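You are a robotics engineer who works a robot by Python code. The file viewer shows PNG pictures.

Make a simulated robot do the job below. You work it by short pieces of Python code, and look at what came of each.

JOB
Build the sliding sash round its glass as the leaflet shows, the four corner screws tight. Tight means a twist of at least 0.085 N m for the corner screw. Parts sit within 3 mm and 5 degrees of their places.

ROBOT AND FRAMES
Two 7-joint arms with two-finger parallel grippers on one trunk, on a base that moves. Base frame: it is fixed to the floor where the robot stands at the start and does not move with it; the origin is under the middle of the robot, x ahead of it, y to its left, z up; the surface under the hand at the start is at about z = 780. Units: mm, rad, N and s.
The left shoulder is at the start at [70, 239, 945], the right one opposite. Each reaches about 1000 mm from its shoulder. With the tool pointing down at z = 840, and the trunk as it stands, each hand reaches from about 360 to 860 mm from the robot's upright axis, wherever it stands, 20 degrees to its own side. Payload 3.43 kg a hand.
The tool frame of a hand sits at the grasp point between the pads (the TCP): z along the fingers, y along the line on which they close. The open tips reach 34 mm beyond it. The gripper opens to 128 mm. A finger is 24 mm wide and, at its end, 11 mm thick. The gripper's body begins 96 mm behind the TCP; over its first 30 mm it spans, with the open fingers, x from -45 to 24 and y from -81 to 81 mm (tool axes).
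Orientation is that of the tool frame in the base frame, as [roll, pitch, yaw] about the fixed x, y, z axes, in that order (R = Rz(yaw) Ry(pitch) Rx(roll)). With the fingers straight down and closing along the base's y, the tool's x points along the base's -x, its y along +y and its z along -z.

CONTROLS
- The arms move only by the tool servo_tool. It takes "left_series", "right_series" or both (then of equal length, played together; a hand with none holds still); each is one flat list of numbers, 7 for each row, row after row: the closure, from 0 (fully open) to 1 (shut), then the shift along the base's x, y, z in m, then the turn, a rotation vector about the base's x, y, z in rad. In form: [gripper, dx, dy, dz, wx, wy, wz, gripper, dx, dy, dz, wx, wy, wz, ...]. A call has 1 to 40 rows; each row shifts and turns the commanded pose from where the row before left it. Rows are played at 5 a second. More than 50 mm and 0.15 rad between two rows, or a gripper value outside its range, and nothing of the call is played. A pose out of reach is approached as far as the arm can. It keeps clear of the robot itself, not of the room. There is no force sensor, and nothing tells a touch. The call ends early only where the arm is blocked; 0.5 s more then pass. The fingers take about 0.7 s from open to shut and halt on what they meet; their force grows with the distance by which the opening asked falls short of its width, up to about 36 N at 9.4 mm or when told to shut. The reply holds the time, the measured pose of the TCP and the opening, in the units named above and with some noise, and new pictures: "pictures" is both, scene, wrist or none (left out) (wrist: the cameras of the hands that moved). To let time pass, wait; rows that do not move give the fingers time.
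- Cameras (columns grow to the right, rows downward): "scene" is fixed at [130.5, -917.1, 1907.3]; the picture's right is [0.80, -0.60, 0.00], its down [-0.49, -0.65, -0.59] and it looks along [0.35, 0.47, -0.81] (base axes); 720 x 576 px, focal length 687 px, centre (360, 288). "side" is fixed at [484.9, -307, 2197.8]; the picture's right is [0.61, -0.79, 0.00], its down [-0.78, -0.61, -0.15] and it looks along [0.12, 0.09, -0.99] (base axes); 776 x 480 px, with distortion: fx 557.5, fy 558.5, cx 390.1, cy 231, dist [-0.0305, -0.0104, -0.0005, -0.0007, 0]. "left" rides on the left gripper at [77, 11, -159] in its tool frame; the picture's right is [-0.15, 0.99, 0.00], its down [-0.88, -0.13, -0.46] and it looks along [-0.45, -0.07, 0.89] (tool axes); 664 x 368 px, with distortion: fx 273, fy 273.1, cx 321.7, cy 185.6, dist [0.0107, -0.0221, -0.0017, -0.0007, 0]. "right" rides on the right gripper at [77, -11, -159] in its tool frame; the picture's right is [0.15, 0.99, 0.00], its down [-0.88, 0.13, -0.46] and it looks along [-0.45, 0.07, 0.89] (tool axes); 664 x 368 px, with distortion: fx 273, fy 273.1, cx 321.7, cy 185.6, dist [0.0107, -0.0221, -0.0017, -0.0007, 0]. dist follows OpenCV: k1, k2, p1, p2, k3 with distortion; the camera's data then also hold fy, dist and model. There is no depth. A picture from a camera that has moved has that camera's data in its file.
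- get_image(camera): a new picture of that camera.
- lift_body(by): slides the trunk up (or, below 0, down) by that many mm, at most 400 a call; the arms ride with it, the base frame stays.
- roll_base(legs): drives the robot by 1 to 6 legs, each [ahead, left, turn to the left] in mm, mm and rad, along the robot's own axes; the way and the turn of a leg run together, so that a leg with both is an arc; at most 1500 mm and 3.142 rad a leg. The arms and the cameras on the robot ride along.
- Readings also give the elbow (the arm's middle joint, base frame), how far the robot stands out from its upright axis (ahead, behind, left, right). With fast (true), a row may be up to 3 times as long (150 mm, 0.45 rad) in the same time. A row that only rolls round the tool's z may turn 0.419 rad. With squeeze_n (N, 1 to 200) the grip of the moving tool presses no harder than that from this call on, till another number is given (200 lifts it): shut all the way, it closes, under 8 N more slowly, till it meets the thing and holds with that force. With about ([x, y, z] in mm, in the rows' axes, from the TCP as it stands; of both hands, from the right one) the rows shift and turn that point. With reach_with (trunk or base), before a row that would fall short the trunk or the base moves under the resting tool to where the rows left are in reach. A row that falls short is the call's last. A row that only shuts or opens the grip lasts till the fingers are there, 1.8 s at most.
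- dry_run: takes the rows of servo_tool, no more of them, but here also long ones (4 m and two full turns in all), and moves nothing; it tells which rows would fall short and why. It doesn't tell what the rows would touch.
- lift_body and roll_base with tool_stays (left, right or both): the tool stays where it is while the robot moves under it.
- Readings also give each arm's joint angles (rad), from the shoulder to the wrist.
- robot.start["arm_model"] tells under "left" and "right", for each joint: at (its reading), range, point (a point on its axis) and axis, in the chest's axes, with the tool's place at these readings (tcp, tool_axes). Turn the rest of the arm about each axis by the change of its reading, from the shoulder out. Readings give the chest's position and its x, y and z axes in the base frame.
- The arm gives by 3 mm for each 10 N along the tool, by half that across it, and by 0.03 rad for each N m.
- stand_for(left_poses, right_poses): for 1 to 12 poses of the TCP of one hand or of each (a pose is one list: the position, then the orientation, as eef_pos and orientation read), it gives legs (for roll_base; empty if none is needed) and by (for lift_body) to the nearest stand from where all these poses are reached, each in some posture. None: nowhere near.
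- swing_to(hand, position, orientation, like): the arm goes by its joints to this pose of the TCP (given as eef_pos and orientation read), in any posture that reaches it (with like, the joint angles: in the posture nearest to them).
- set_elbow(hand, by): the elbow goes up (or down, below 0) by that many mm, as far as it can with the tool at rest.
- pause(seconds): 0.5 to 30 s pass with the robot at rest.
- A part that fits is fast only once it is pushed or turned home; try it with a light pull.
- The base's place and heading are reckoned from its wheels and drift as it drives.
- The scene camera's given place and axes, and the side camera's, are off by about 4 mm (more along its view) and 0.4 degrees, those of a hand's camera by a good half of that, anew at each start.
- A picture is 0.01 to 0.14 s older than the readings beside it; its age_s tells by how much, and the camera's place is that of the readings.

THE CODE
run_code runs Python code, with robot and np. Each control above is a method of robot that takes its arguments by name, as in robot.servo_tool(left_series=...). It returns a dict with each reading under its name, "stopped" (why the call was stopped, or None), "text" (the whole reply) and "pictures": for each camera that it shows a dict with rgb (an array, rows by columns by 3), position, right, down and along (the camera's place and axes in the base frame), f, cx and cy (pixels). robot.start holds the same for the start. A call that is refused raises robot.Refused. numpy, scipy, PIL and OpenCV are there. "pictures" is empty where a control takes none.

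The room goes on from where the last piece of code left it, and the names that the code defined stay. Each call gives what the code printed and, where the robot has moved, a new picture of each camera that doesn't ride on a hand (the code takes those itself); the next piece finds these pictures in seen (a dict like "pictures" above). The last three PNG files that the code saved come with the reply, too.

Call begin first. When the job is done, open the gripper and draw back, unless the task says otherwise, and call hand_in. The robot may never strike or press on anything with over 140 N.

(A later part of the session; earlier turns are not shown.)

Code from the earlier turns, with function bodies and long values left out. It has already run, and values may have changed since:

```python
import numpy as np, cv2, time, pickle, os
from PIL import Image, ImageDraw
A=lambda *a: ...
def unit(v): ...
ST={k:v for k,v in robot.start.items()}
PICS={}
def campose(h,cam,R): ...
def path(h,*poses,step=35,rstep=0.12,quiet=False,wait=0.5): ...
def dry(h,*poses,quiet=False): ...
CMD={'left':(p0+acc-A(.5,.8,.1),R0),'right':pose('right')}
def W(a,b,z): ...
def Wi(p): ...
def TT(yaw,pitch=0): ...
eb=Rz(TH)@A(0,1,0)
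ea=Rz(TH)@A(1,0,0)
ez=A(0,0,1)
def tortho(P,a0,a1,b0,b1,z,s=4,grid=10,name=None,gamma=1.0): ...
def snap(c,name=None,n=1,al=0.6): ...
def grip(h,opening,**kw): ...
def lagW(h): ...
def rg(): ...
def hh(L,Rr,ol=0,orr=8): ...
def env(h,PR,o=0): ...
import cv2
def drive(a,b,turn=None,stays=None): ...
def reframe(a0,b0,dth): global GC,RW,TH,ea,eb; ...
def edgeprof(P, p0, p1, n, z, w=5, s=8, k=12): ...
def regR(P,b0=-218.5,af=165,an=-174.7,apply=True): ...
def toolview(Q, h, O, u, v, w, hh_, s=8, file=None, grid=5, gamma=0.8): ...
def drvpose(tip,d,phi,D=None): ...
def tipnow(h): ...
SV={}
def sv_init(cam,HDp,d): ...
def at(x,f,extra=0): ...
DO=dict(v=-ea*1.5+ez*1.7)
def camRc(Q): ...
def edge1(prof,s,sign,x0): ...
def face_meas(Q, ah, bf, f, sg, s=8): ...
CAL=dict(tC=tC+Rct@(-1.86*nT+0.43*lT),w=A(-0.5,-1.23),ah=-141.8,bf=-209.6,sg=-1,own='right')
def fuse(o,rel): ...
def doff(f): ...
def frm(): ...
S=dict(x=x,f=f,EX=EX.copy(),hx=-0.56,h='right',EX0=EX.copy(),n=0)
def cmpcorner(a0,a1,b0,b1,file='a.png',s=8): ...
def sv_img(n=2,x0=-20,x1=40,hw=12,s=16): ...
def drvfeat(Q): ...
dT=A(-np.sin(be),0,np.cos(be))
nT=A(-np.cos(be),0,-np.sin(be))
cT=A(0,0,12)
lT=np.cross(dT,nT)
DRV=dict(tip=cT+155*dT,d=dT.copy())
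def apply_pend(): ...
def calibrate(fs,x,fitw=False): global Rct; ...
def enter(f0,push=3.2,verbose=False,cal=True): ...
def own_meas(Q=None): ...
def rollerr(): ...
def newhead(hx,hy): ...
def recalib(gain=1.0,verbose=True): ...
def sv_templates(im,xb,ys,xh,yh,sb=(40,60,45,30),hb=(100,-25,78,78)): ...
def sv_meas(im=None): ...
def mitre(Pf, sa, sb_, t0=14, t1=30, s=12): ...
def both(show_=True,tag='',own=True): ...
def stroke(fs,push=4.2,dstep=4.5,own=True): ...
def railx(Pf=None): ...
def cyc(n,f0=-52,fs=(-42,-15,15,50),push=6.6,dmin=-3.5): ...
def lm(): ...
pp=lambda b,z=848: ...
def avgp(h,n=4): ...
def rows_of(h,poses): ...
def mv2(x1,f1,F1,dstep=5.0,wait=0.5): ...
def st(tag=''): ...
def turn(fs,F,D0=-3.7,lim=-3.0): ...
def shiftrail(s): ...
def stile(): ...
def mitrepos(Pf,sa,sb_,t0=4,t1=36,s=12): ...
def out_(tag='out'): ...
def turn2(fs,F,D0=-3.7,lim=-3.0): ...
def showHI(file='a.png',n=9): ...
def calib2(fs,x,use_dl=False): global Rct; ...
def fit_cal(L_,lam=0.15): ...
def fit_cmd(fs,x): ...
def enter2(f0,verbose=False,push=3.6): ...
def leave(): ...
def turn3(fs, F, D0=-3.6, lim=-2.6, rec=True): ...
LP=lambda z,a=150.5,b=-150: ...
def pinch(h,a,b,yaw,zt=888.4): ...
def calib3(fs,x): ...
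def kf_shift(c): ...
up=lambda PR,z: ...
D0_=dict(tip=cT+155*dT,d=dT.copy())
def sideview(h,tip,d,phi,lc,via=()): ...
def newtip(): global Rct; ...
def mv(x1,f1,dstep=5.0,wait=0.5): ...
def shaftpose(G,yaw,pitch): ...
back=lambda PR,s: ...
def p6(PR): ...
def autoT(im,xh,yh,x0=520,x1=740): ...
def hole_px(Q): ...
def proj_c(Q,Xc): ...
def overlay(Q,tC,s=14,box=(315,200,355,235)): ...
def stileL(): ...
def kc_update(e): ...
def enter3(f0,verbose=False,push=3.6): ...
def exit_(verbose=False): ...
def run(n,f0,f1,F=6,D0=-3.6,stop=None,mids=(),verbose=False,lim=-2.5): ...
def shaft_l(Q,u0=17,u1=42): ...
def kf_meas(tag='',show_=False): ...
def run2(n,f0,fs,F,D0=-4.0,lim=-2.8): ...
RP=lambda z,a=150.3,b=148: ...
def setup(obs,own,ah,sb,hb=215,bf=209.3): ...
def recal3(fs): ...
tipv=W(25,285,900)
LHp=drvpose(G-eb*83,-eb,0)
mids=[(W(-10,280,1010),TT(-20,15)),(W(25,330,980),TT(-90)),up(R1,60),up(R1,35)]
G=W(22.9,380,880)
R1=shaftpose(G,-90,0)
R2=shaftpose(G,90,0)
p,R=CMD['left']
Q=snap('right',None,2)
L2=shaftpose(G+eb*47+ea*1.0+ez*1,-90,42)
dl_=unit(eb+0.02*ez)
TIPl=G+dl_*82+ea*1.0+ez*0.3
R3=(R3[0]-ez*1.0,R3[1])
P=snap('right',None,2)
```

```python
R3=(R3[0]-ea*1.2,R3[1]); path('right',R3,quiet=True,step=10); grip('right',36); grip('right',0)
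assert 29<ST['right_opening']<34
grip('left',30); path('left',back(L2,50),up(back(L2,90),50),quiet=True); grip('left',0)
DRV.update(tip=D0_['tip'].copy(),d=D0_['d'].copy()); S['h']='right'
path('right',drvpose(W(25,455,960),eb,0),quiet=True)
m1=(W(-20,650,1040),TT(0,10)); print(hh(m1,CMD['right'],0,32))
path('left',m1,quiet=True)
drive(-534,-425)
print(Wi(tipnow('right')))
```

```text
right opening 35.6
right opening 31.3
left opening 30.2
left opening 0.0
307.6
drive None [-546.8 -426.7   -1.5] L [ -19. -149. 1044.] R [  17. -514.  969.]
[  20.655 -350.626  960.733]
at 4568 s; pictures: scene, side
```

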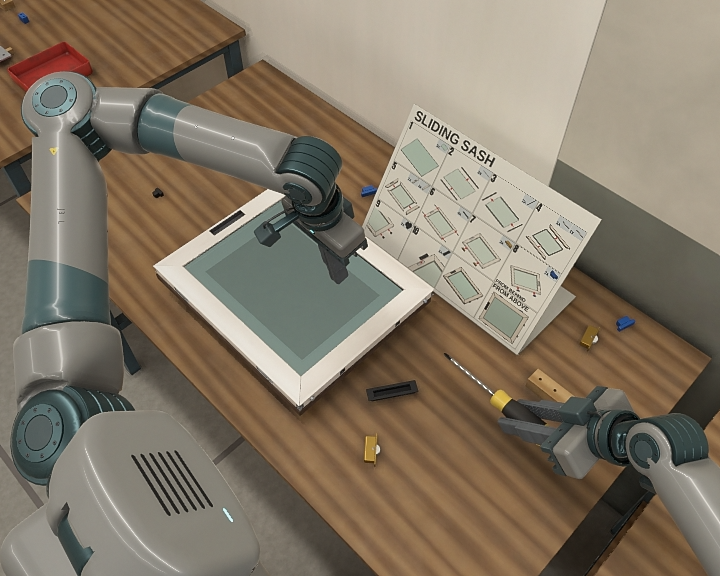

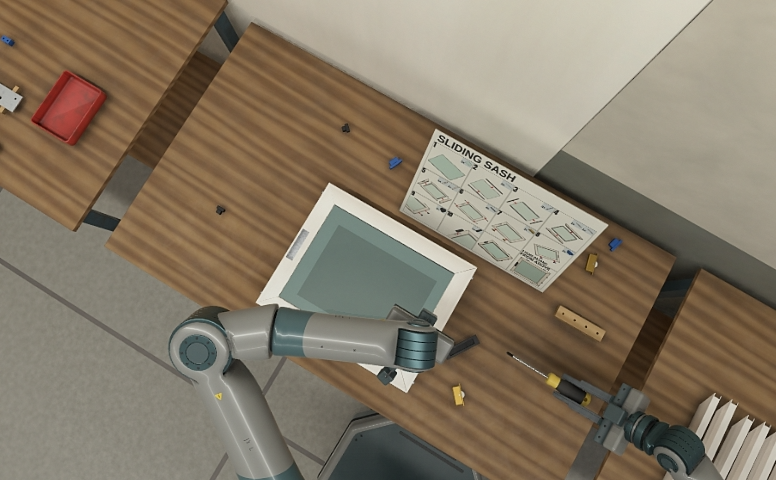

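```python
drive(-530,-425,turn=0)
cp=campose('left',W(0,-120,1160),TT(-90,-5)); path('left',cp,quiet=True); P=snap('left',None,3); PICS['ov13']=P
tortho(P,-200,200,-240,-20,858.2,s=2.5,grid=20,gamma=1.3,name='b.png')
def regR2(P,apply=True):
    E=np.vstack([edgeprof(P,(-120,-209.6),(-55,-209.6),(0,-1),858.2,w=12,k=6),edgeprof(P,(30,-209.6),(120,-209.6),(0,-1),858.2,w=12,k=6)]); c=np.polyfit(E[:,0],E[:,1],1)
    N=edgeprof(P,(-170,-190),(-170,-100),(-1,0),858.2,w=12); print(c,np.std(E[:,1]-np.polyval(c,E[:,0])),N[:,0].mean()); return c,N[:,0].mean()
c,an=regR2(P); regR(P,b0=c[1],af=an+340.5,an=an,apply=False)
```

```text
drive None [-530.2 -423.6   -0.1] L [ -11. -137. 1043.] R [  36. -496.  969.]
[  -0.008 -212.737] 0.034671641428315365 -173.96165134672674
right [  -0.008 -212.743] 0.03468854092554386 far [  0.005 169.029] 168.22470769426803 near [   0.011 -172.381] -174.01642559457127
-1.6492042228899073 -3.118390614277587 -0.48551315944931633
at 4574 s; pictures: scene, side, b.png
```

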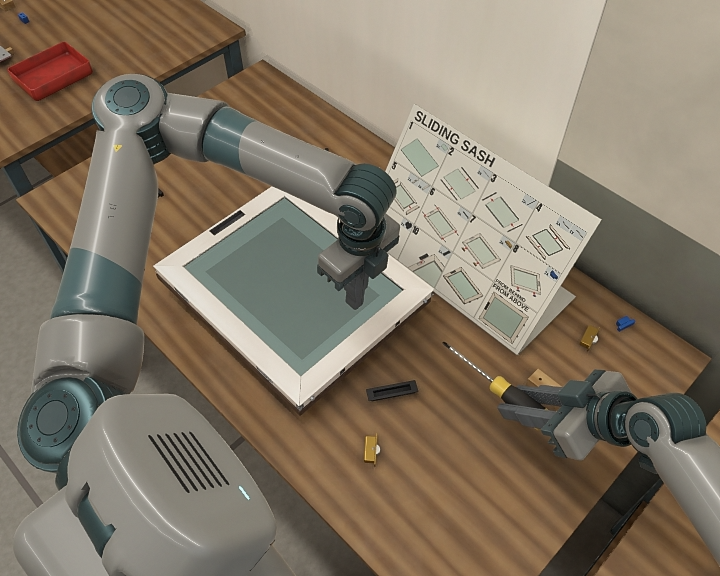

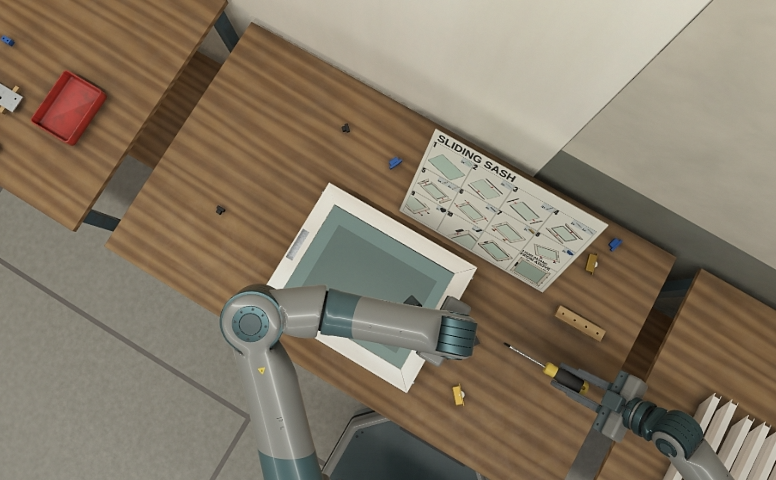

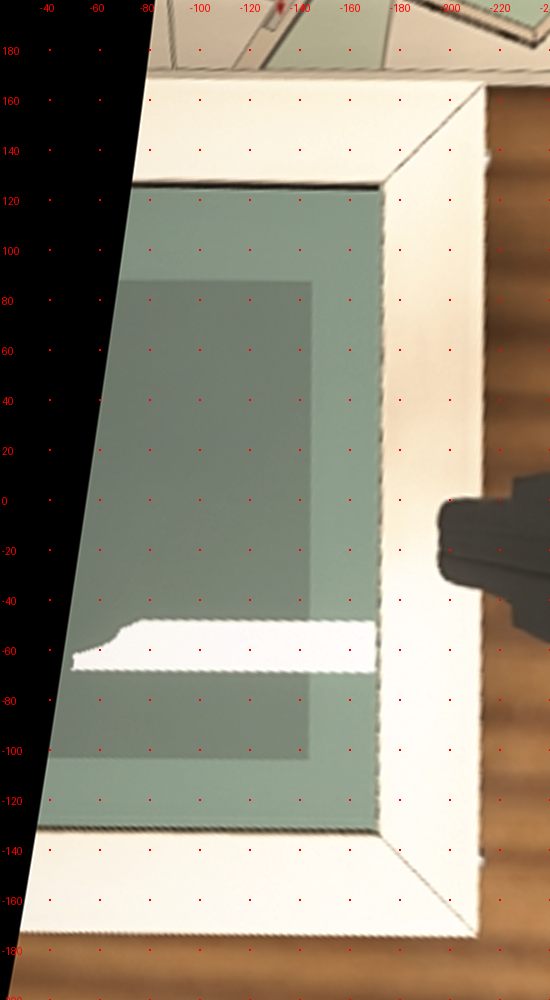

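```python
reframe(-1.65,-3.1,-0.485)
lc=campose('left',W(-110,-370,1050),TT(0,30))
path('right',drvpose(W(45,-275,865),eb,0),quiet=True)
Q=sideview('right',W(45,-275,865),eb,45,lc,via=[(W(0,-250,1020),TT(-45,25))])
toolview(Q,'right',cT+dT*50,dT,nT,130,40,s=5,file='a.png',grid=10)
path('right',drvpose(W(45,-275,865),eb,0),quiet=True)
path('left',(W(0,-200,1020),TT(0,15)),(W(120,-100,990),TT(40)),(W(150.5,-148,940),TT(90)),quiet=True); grip('left',52); path('left',(W(150.5,-148,900),TT(90)),quiet=True,step=20); print(avgp('left'))
P=snap('left',None,3); tortho(P,100,200,-260,-120,858.2,s=8,grid=10,gamma=1.5,name='b.png')
```

```text
GC [ 495.874 -230.757    0.   ] TH 6.59166993371537
clear 37.9 {'table': 49, 'sash': 194, 'block': 30, 'leaf': 999} {'table': 135, 'sash': 166, 'block': 152, 'leaf': 196}
left opening 51.7
[ 150.21 -145.55  898.78]
at 4597 s; pictures: scene, side, a.png, b.png
```

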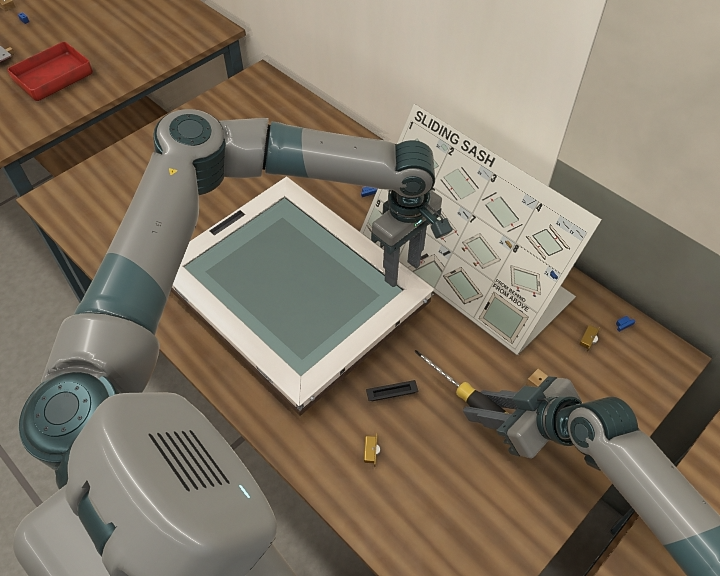

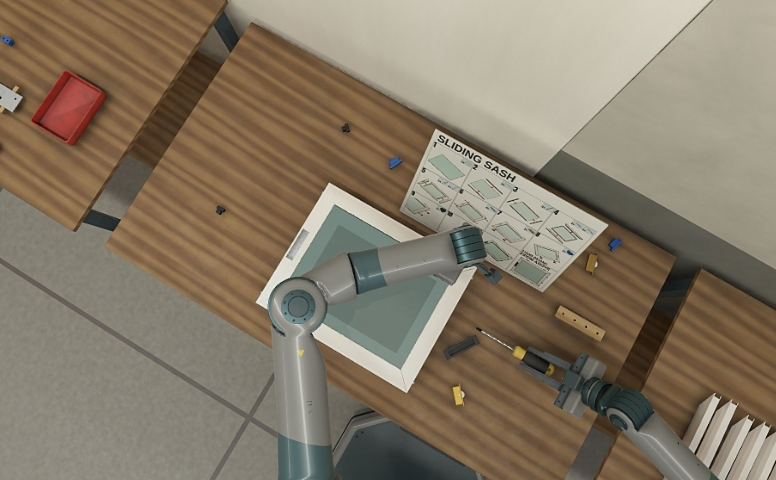

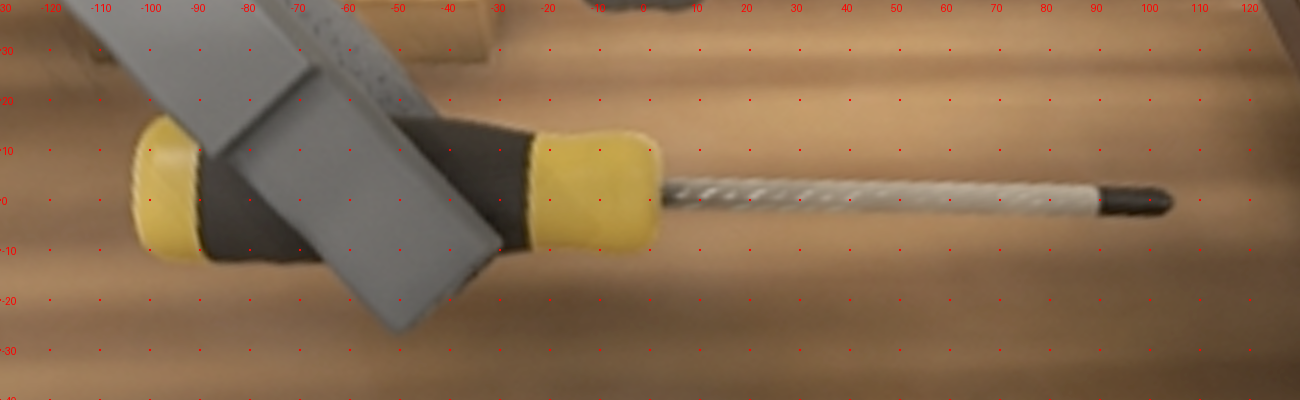

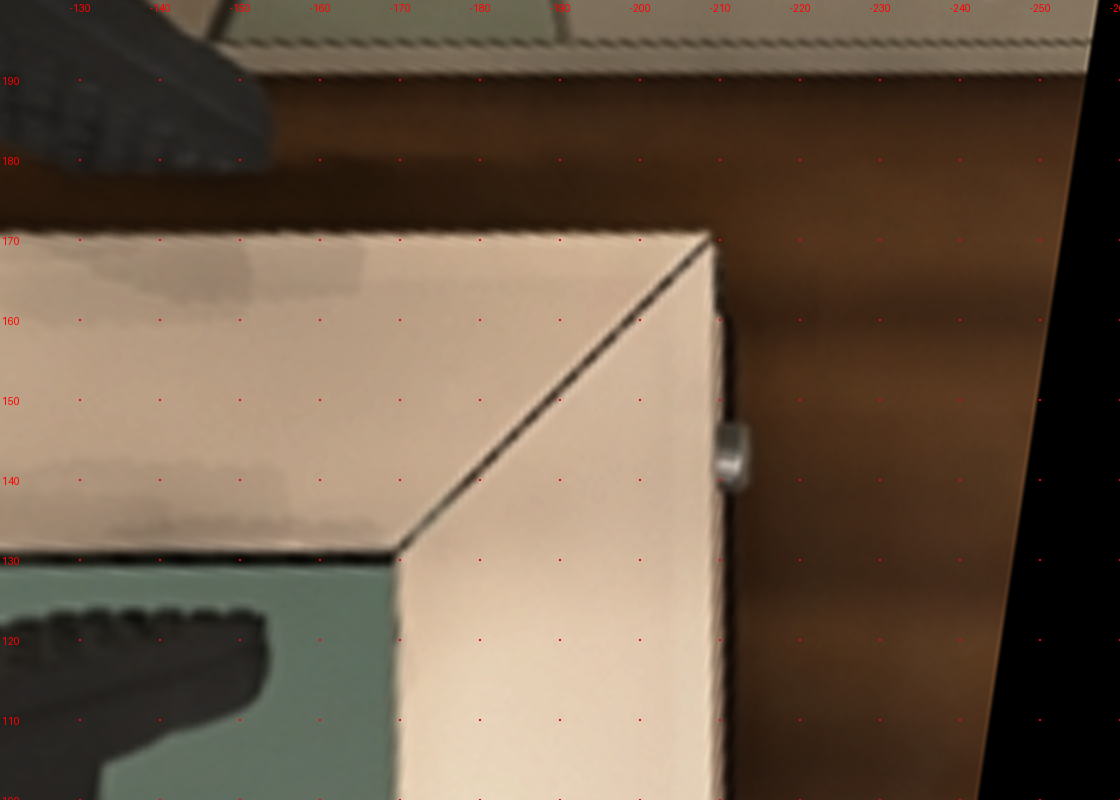

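```python
DRV.update(tip=cT+154.8*dT-1.3*nT,d=unit(dT-0.018*nT))
pinch('left',150.4,-150,90,zt=888.6)
def setup(obs,own,ah,sb,hb=215,bf=209.3):
    sv_init(obs,W(ah,sb*hb,849),-sb*eb.copy()); SV['corner']=(int(np.sign(ah)),sb); SV['rail']=None
    CAL.update(ah=ah,bf=sb*bf,sg=int(np.sign(ah)),w=A(0,-0.63),own=own,ax=0); DO['v']=np.zeros(3); S.update(EX=np.zeros(3),EX0=np.zeros(3),n=0,ox=0,h=own)
    path(own,at(45,0,A(0,0,25)),at(40,0),quiet=True); path(own,at(12,0),quiet=True,step=10); S['x']=12; S['f']=0; mv(6,0)
    return sv_img(3)
im=setup('left','right',141.8,-1); newtip(); CAL['hc']=322; Image.fromarray(im).save('c.png'); print(own_meas(),shaft_l(S['Q']))
tortho(SV['Pf'],120,180,-225,-160,858.2,s=12,grid=10,gamma=1.5,name='a.png'); print(mitrepos(SV['Pf'],1,-1))
```

```text
888.9 149.595 [ 150.34 -149.69  888.17]
left opening 41.8
left opening 39.7
left opening 39.2
[ 150.46 -149.5   888.1 ]
[-3.131 -1.235] (1.3764259355318373, 12.027460098266602)
[(-1.29, 0.29), (-1.3, 0.23), (-1.22, 0.14)]
at 4615 s; pictures: scene, side, c.png, a.png
```

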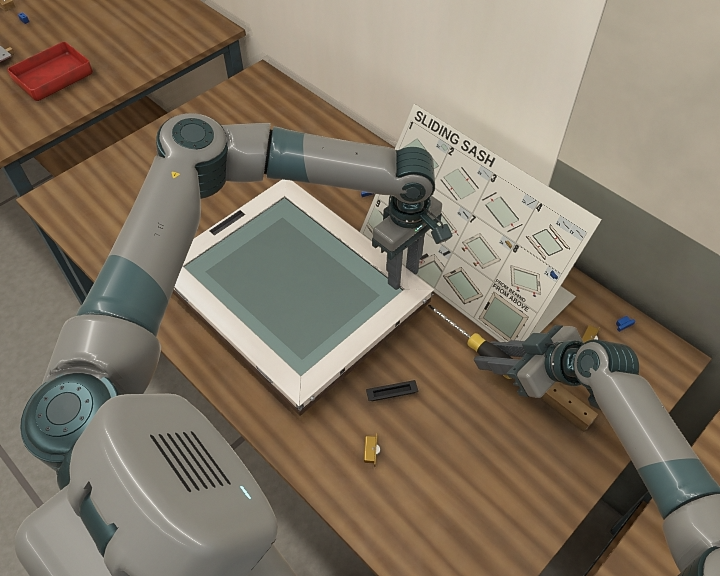

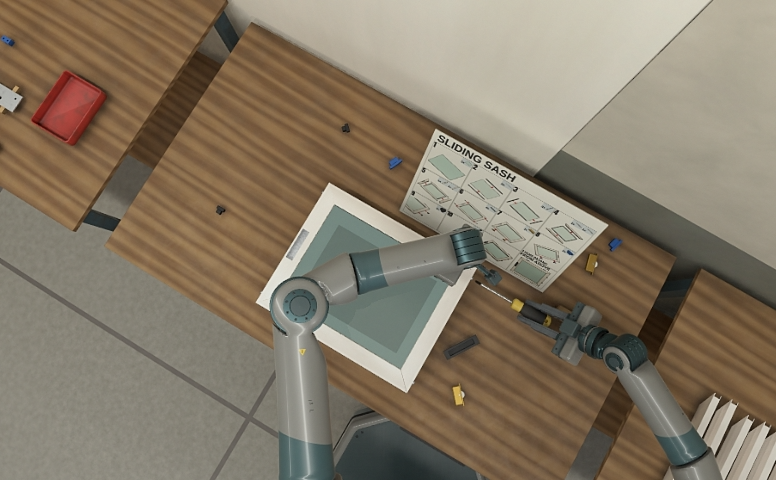

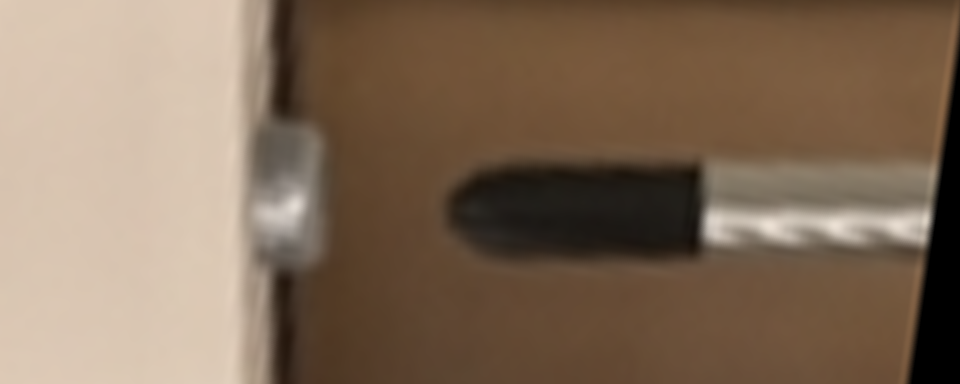

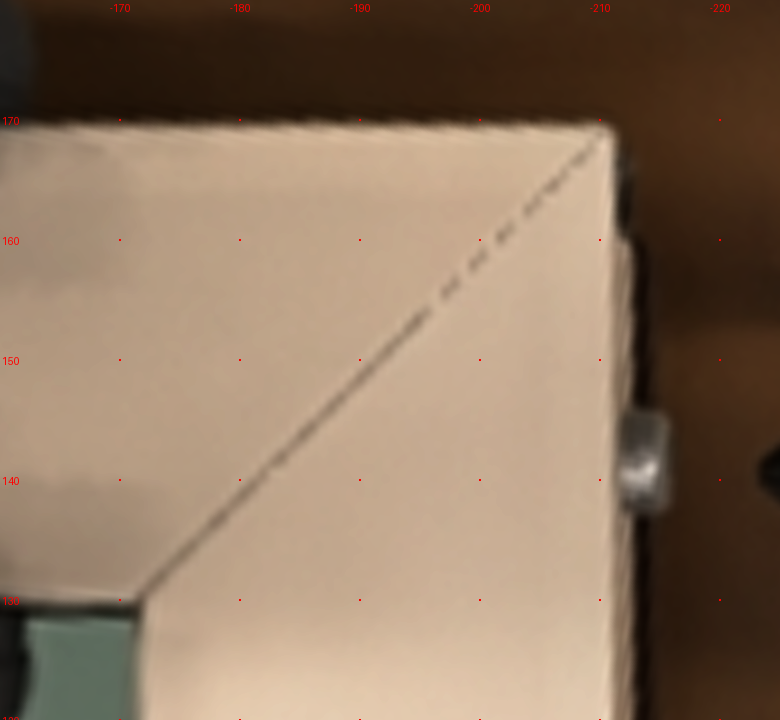

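```python
autoT(im,325,196,x0=600); recal3((36,-12,-60))
HI=[]; run2(2,-60,(-52,-35,-18,0,18,36),10,D0=-3.7,lim=-2.6); showHI('b.png',6)
Pn=snap('left',None,3); Pf=dict(SV['P']); Pf['rgb']=Pn['rgb']; tortho(Pf,120,180,-225,-160,858.2,s=12,grid=10,gamma=1.5,name='a.png'); print(mitrepos(Pf,1,-1))
```

```text
702 211
(array([ 7.65, -1.19,  0.99]), array([ 0.31, -0.25,  1.  ]))
36 [-3.3  0. ] [ 5.3 -1.4 -0. ] [144.8 840.2 857.4] 33 [13. 23. 31. 21.]
-12 [-3.3 -1. ] [ 5.6 -1.  -0. ] [144.1 840.7 857.5] 32 [32. 20. 32. 20.]
-60 [-2.8 -0.7] [ 6.5 -1.2 -0.1] [143.5 840.5 857.6] 37 [32. 21. 12. 19.]
[[ 0.6  7.2]
 [ 1.3 11.3]
 [ 1.9  6.4]]
cam dn,dl,wa [-0.195  0.098  0.489] [-0.47 -0.4  -0.23  0.3   0.73]
dn,wa [-0.02   0.957]
cal -60 own [-2.5  0. ] v -2.4 depth 5.15 push 2.1 head 0.31 mitre 0.13  q 0.97 1.00 [171.12 321.11]
cal -12 own [-2.7 -1.6] v -2.4 depth 4.03 push 1.0 head 0.31 mitre 0.1  q 0.99 0.99 [170.96 321.04]
cal 36 own [-2.1 -0.6] v -2.2 depth 4.03 push 1.0 head 0.31 mitre 0.09  q 0.98 0.99 [171.12 322.42]
cmd a,z,n,l [-2.602 -0.664 -0.165  0.307] [0.22  0.621] ax 1.403333333333333
1 ent (0, 2, -3.4) -52:-3.4/0.19 -35:-3.5/0.25 -18:-3.5/0.19 0:-3.5/0.19 18:-3.5/0.12 36:-3.6/0.06 push 3.7 head 0.31 -> 0.09 mitre (0.72, 0.04) e [-1.3  2.2] kf [-0.6 -0.1  0.1] ax 1.4 [170.77 322.5 ] t 4650
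2 ent (0, 2, -3.3) -52:-3.4/-0.06 -35:-3.5/0.00 -18:-3.5/-0.06 0:-3.4/-0.31 18:-3.4/-0.31 36:-3.3/-0.38 push 3.8 head 0.06 -> -0.34 mitre (-1.42, 0.72) e [0.5 0.2] kf [-1.   0.1  0.2] ax 1.3 [165.35 311.36] t 4670
[(-1.36, 0.84), (-1.42, 0.73), (-1.5, 0.63)]
at 4670 s; pictures: scene, side, b.png, a.png
```

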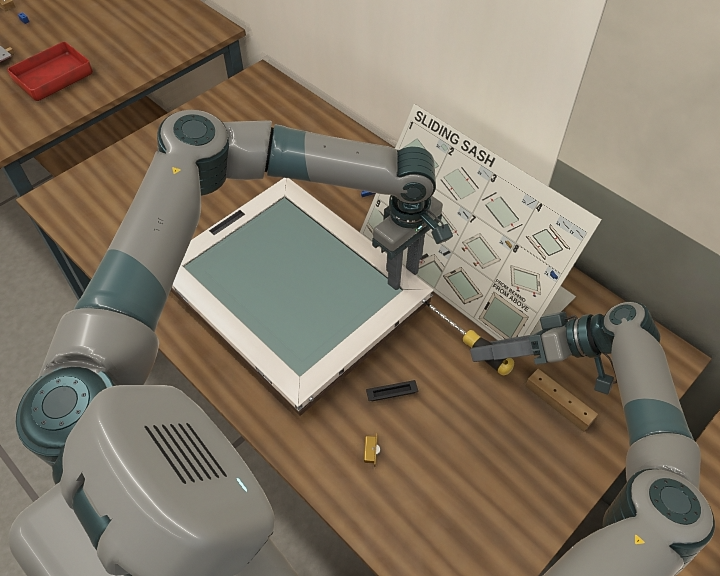

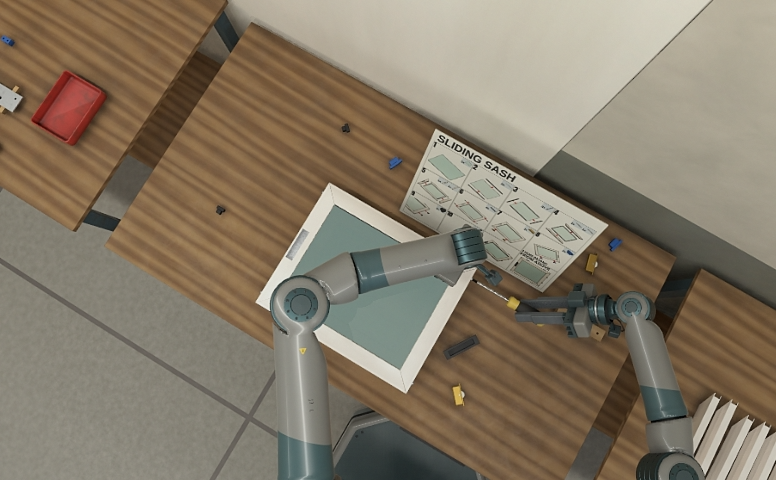

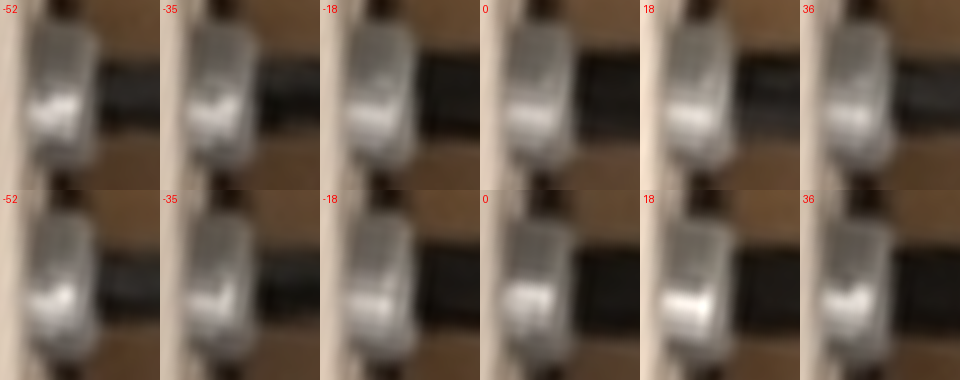

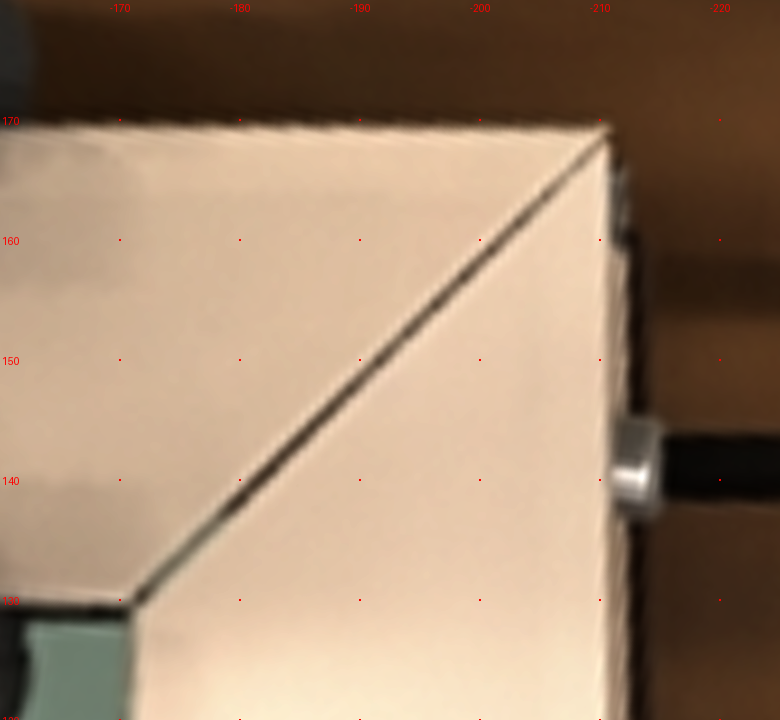

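```python
print(rollerr(),ST['right_opening'],ST['left_opening'],avgp('left',2),lagW('right'),sv_meas(sv_img(2)),S['x'],S['f'],ST['chest position'])
Q=snap('right',None,2); Image.fromarray(Q['rgb']).resize((1328,736),Image.BICUBIC).save('b.png')
P=snap('left',None,2); Image.fromarray(P['rgb']).resize((1328,736),Image.BICUBIC).save('a.png')
Sx=snap('scene',None,3); Image.fromarray(Sx['rgb'][160:430,140:460]).resize((1280,1080),Image.BICUBIC).save('c.png')
```

```text
1.43 32.5 39.2 [ 151.3  -148.29  888.3 ] [ 0.9 -5.9  0.9] (array([-3.54, -0.62,  1.  ]), array([-0.31, -0.62,  0.97])) 1.9250000000000003 36 [30.4, -711.4, 1179.6]
at 4671 s; pictures: scene, side, b.png, a.png, c.png
```

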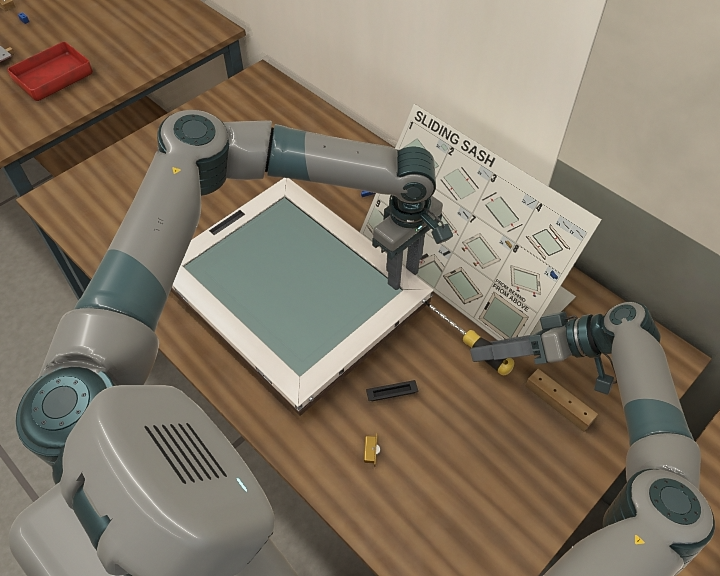

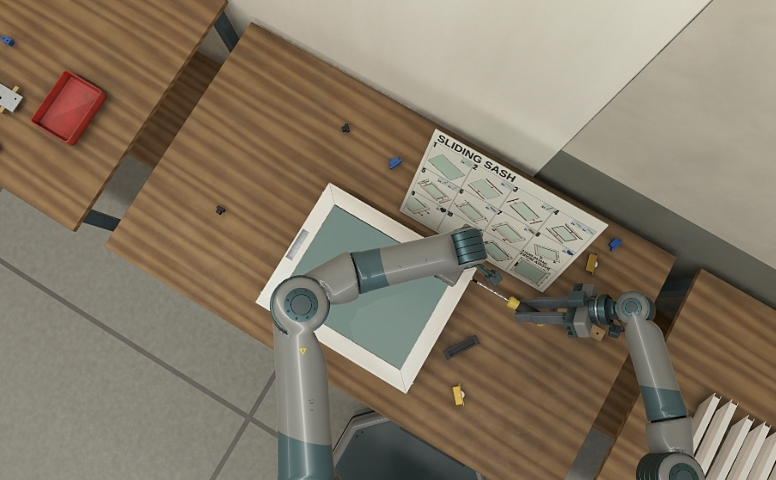

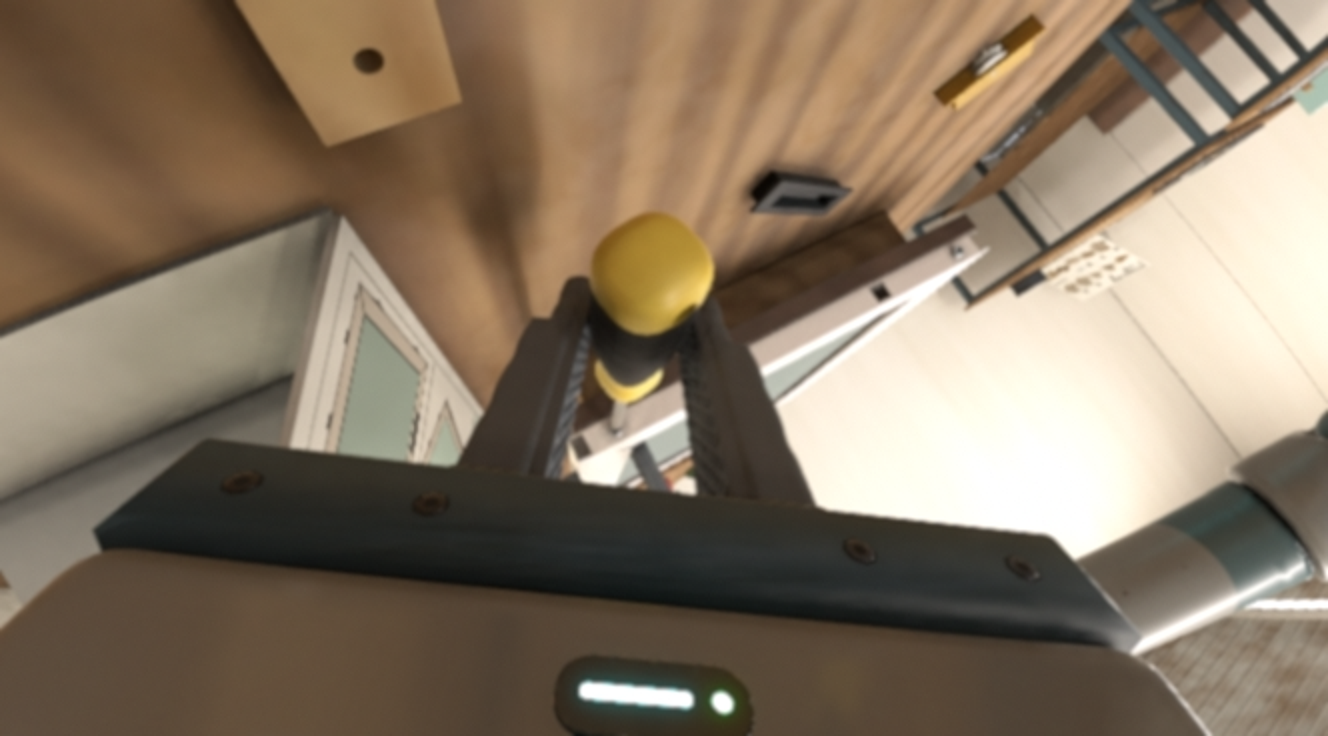

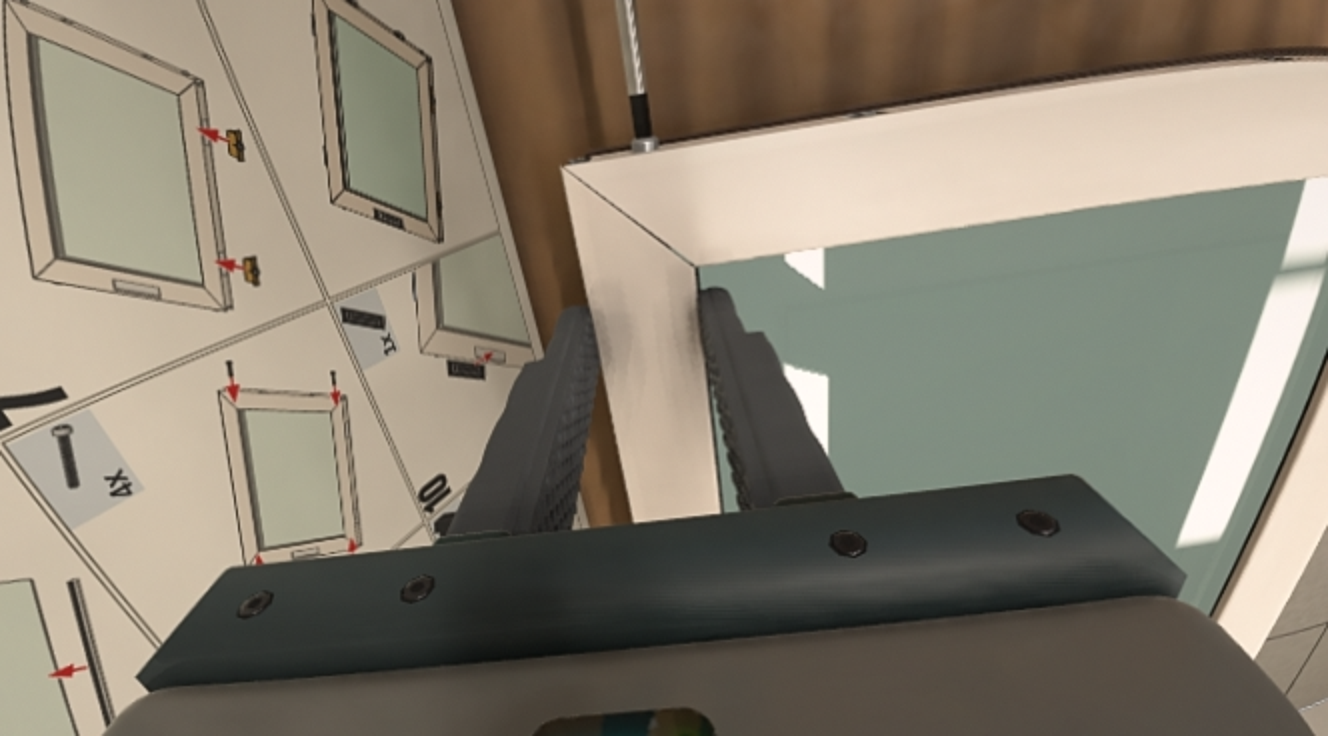

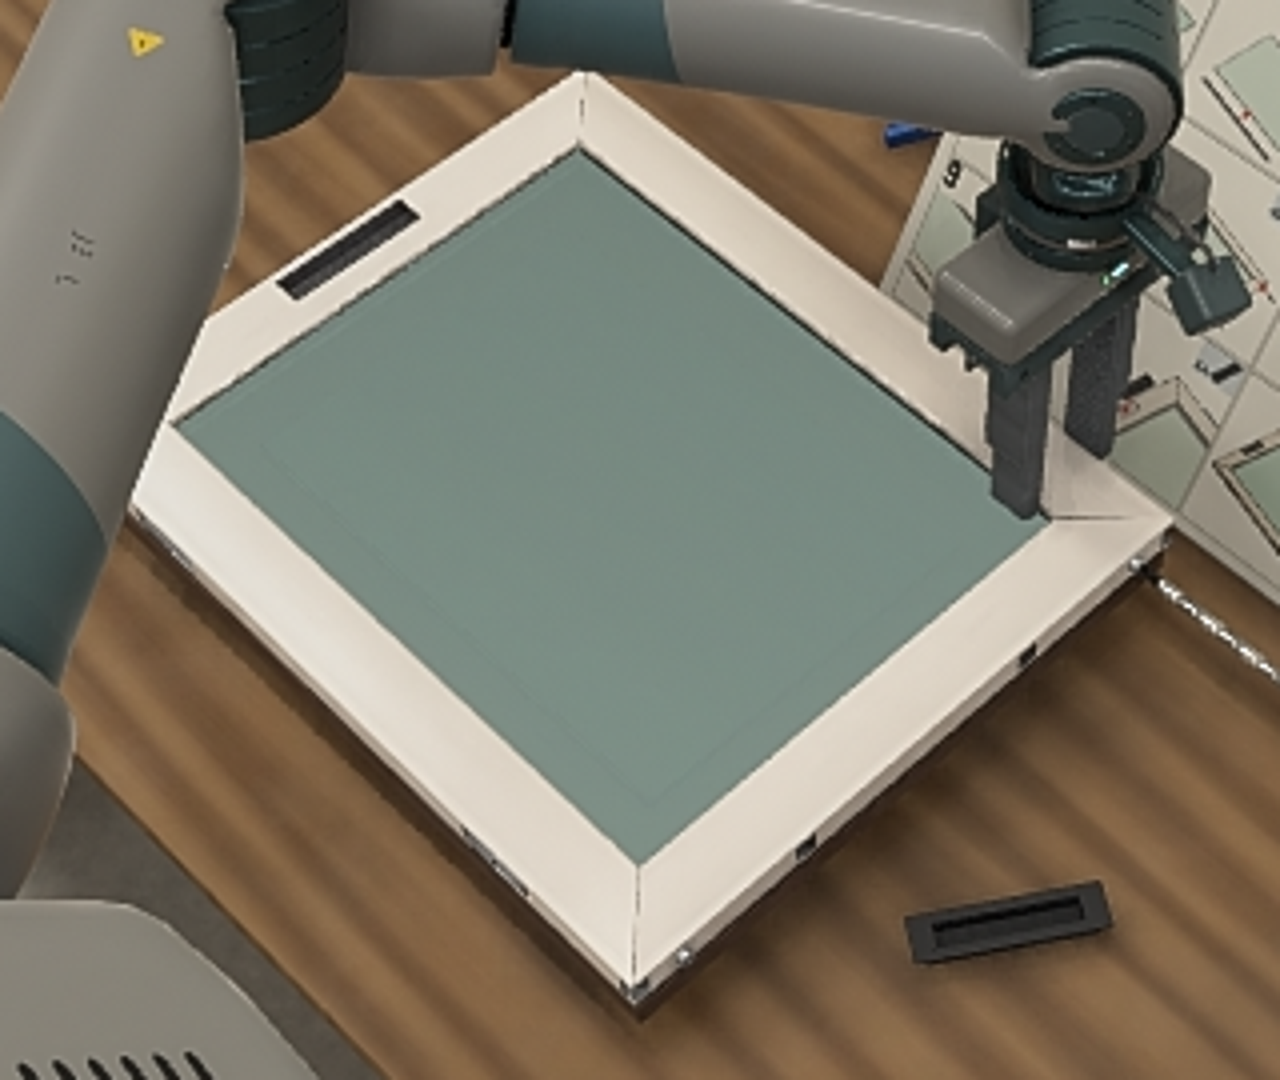

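```python
mv(-3.8,36); print(rollerr(),lagW('right'),sv_meas(sv_img(1)))
for f in (33.5,31):
    mv(-3.8,f); print(f,rollerr(),lagW('right'),sv_meas(sv_img(1)),mitrepos(SV['Pf'],1,-1)[1],ST['right_opening'])
mv(-1.5,31); t,h=sv_meas(sv_img(1)); print(rollerr(),lagW('right'),t,h)
if t[0]-h[0]>-2.6:
    mv(4,31); t,h=sv_meas(sv_img(2)); print(rollerr(),lagW('right'),t,h,mitrepos(SV['Pf'],1,-1))
Q=snap('right',None,2); Image.fromarray(Q['rgb'][60:260,180:460]).resize((1120,800),Image.BICUBIC).save('b.png')
tortho(SV['Pf'],120,180,-225,-160,858.2,s=12,grid=10,gamma=1.5,name='a.png')
```

```text
0.74 [ 0.1 -0.6 -1. ] (array([-3.54, -0.62,  1.  ]), array([-0.38, -0.62,  0.97]))
33.5 -0.15 [ 0.2 -0.6 -1. ] (array([-3.54, -0.62,  1.  ]), array([-0.31, -0.69,  0.96])) (-1.43, 0.74) 33.0
31 -0.53 [ 0.9 -1.1 -1.2] (array([-3.54, -0.69,  1.  ]), array([-0.31, -0.62,  0.97])) (-1.42, 0.72) 33.0
-0.13 [-0.  -3.1 -0.2] [-3.48 -0.69  1.  ] [-0.31 -0.62  0.97]
at 4676 s; pictures: scene, side, b.png, a.png
```

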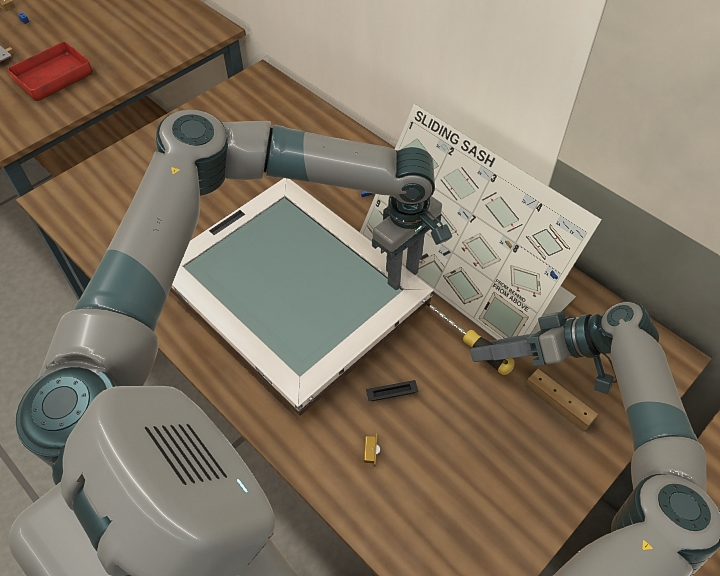

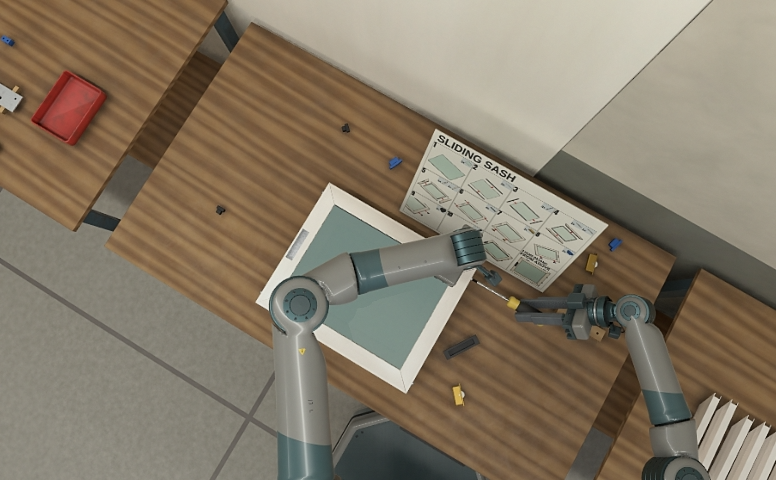

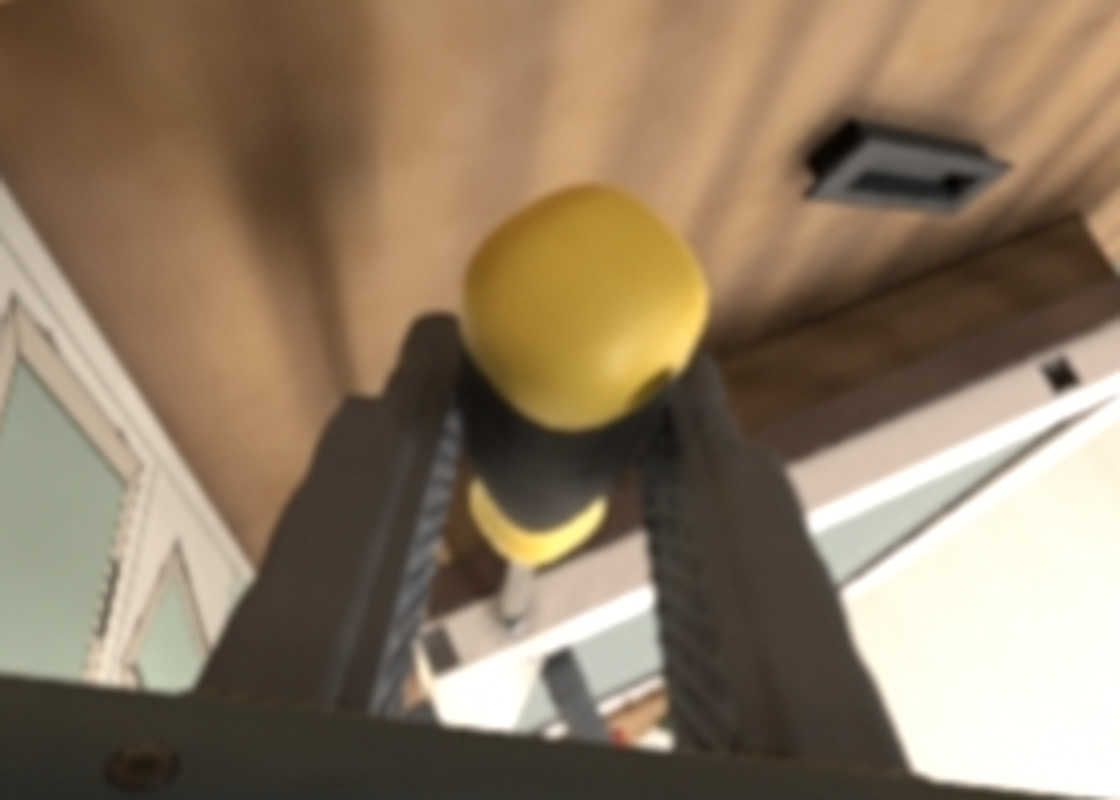

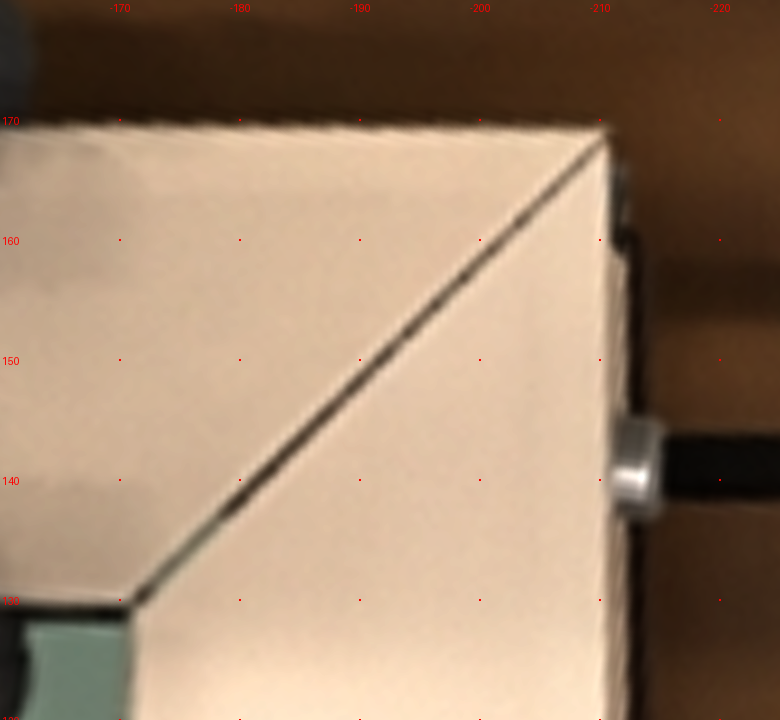

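```python
def hang(Q):
    # angle of the handle's end outline (4-fold) in the hand picture
    im=cv2.resize(Q['rgb'][95:185,280:375],None,fx=4,fy=4,interpolation=cv2.INTER_CUBIC).astype(float); Y=((im[...,0]+im[...,1])/2-im[...,2])/(im.mean(2)+20)
    g=cv2.GaussianBlur(im.mean(2),(0,0),2); return Y,g
Qs=[Q]
def holexy(Q,c=(343,157)):
    g=cv2.GaussianBlur(cv2.resize(Q['rgb'][c[1]-10:c[1]+10,c[0]-10:c[0]+10,0],None,fx=8,fy=8,interpolation=cv2.INTER_CUBIC).astype(np.float32),(0,0),3); return g
ref=holexy(Q)[40:120,40:120]
def slip(Q):
    r=cv2.matchTemplate(holexy(Q),ref,cv2.TM_CCOEFF_NORMED); j,i=np.unravel_index(r.argmax(),r.shape); return (i-40)/8,(j-40)/8
for f in (32,33,34,35):
    mv(-1.0,f); t,h=sv_meas(sv_img(1)); Qn=snap('right',None,2); print(f,rollerr(),lagW('right'),round(t[0]-h[0],2),slip(Qn))
    if t[0]-h[0]>-2.6: break
```

```text
32 -0.06 [ 1.4 -4.7 -1.3] -3.17 (np.float64(0.0), np.float64(0.0))
33 0.25 [-1.2 -3.1 -1.3] -3.1 (np.float64(0.125), np.float64(-0.125))
34 0.42 [-1.1 -3.1 -1.1] -3.1 (np.float64(0.125), np.float64(-0.125))
35 0.47 [-1.3 -3.  -1.3] -3.1 (np.float64(0.125), np.float64(-0.125))
at 4680 s; pictures: scene, side
```

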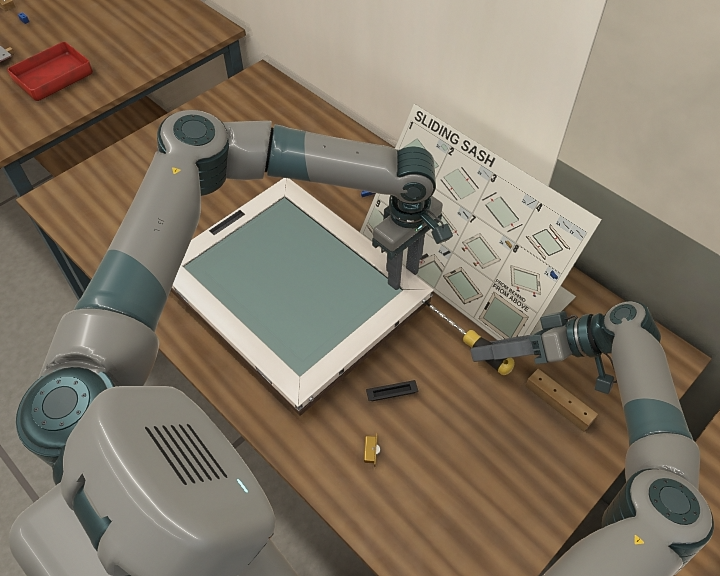

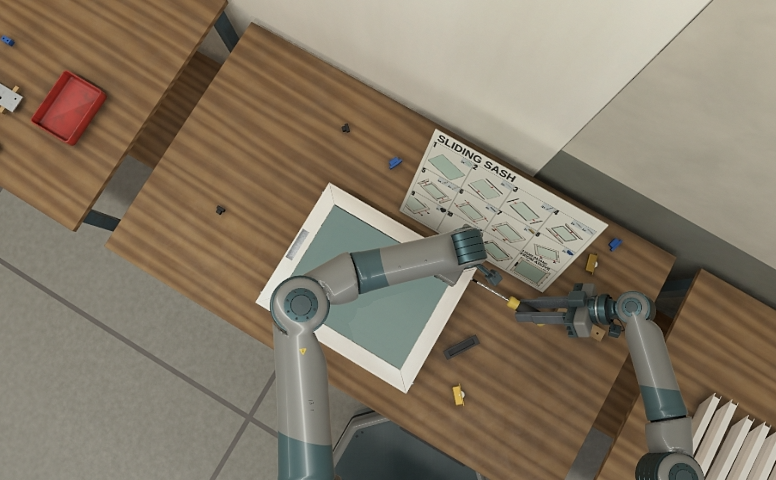

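```python
for f in np.arange(31,17,-1.5):
    mv(-1.0,f); t,h=sv_meas(sv_img(1)); Qn=snap('right',None,2); print(f,rollerr(),lagW('right'),round(t[0]-h[0],2),round(h[0],2),slip(Qn),mitrepos(SV['Pf'],1,-1)[1])
    if t[0]-h[0]>-2.4: break
```

```text
31.0 -0.34 [ 0.2 -4.3 -1.1] -3.04 -0.31 (np.float64(0.0), np.float64(0.0)) (-1.47, 0.74)
29.5 -0.76 [ 0.4 -4.1 -0.6] -3.04 -0.31 (np.float64(0.0), np.float64(0.0)) (-1.46, 0.74)
28.0 -0.27 [ 2.6 -1.  -0.4] -0.98 -0.31 (np.float64(0.125), np.float64(0.0)) (-1.46, 0.71)
at 4684 s; pictures: scene, side
```

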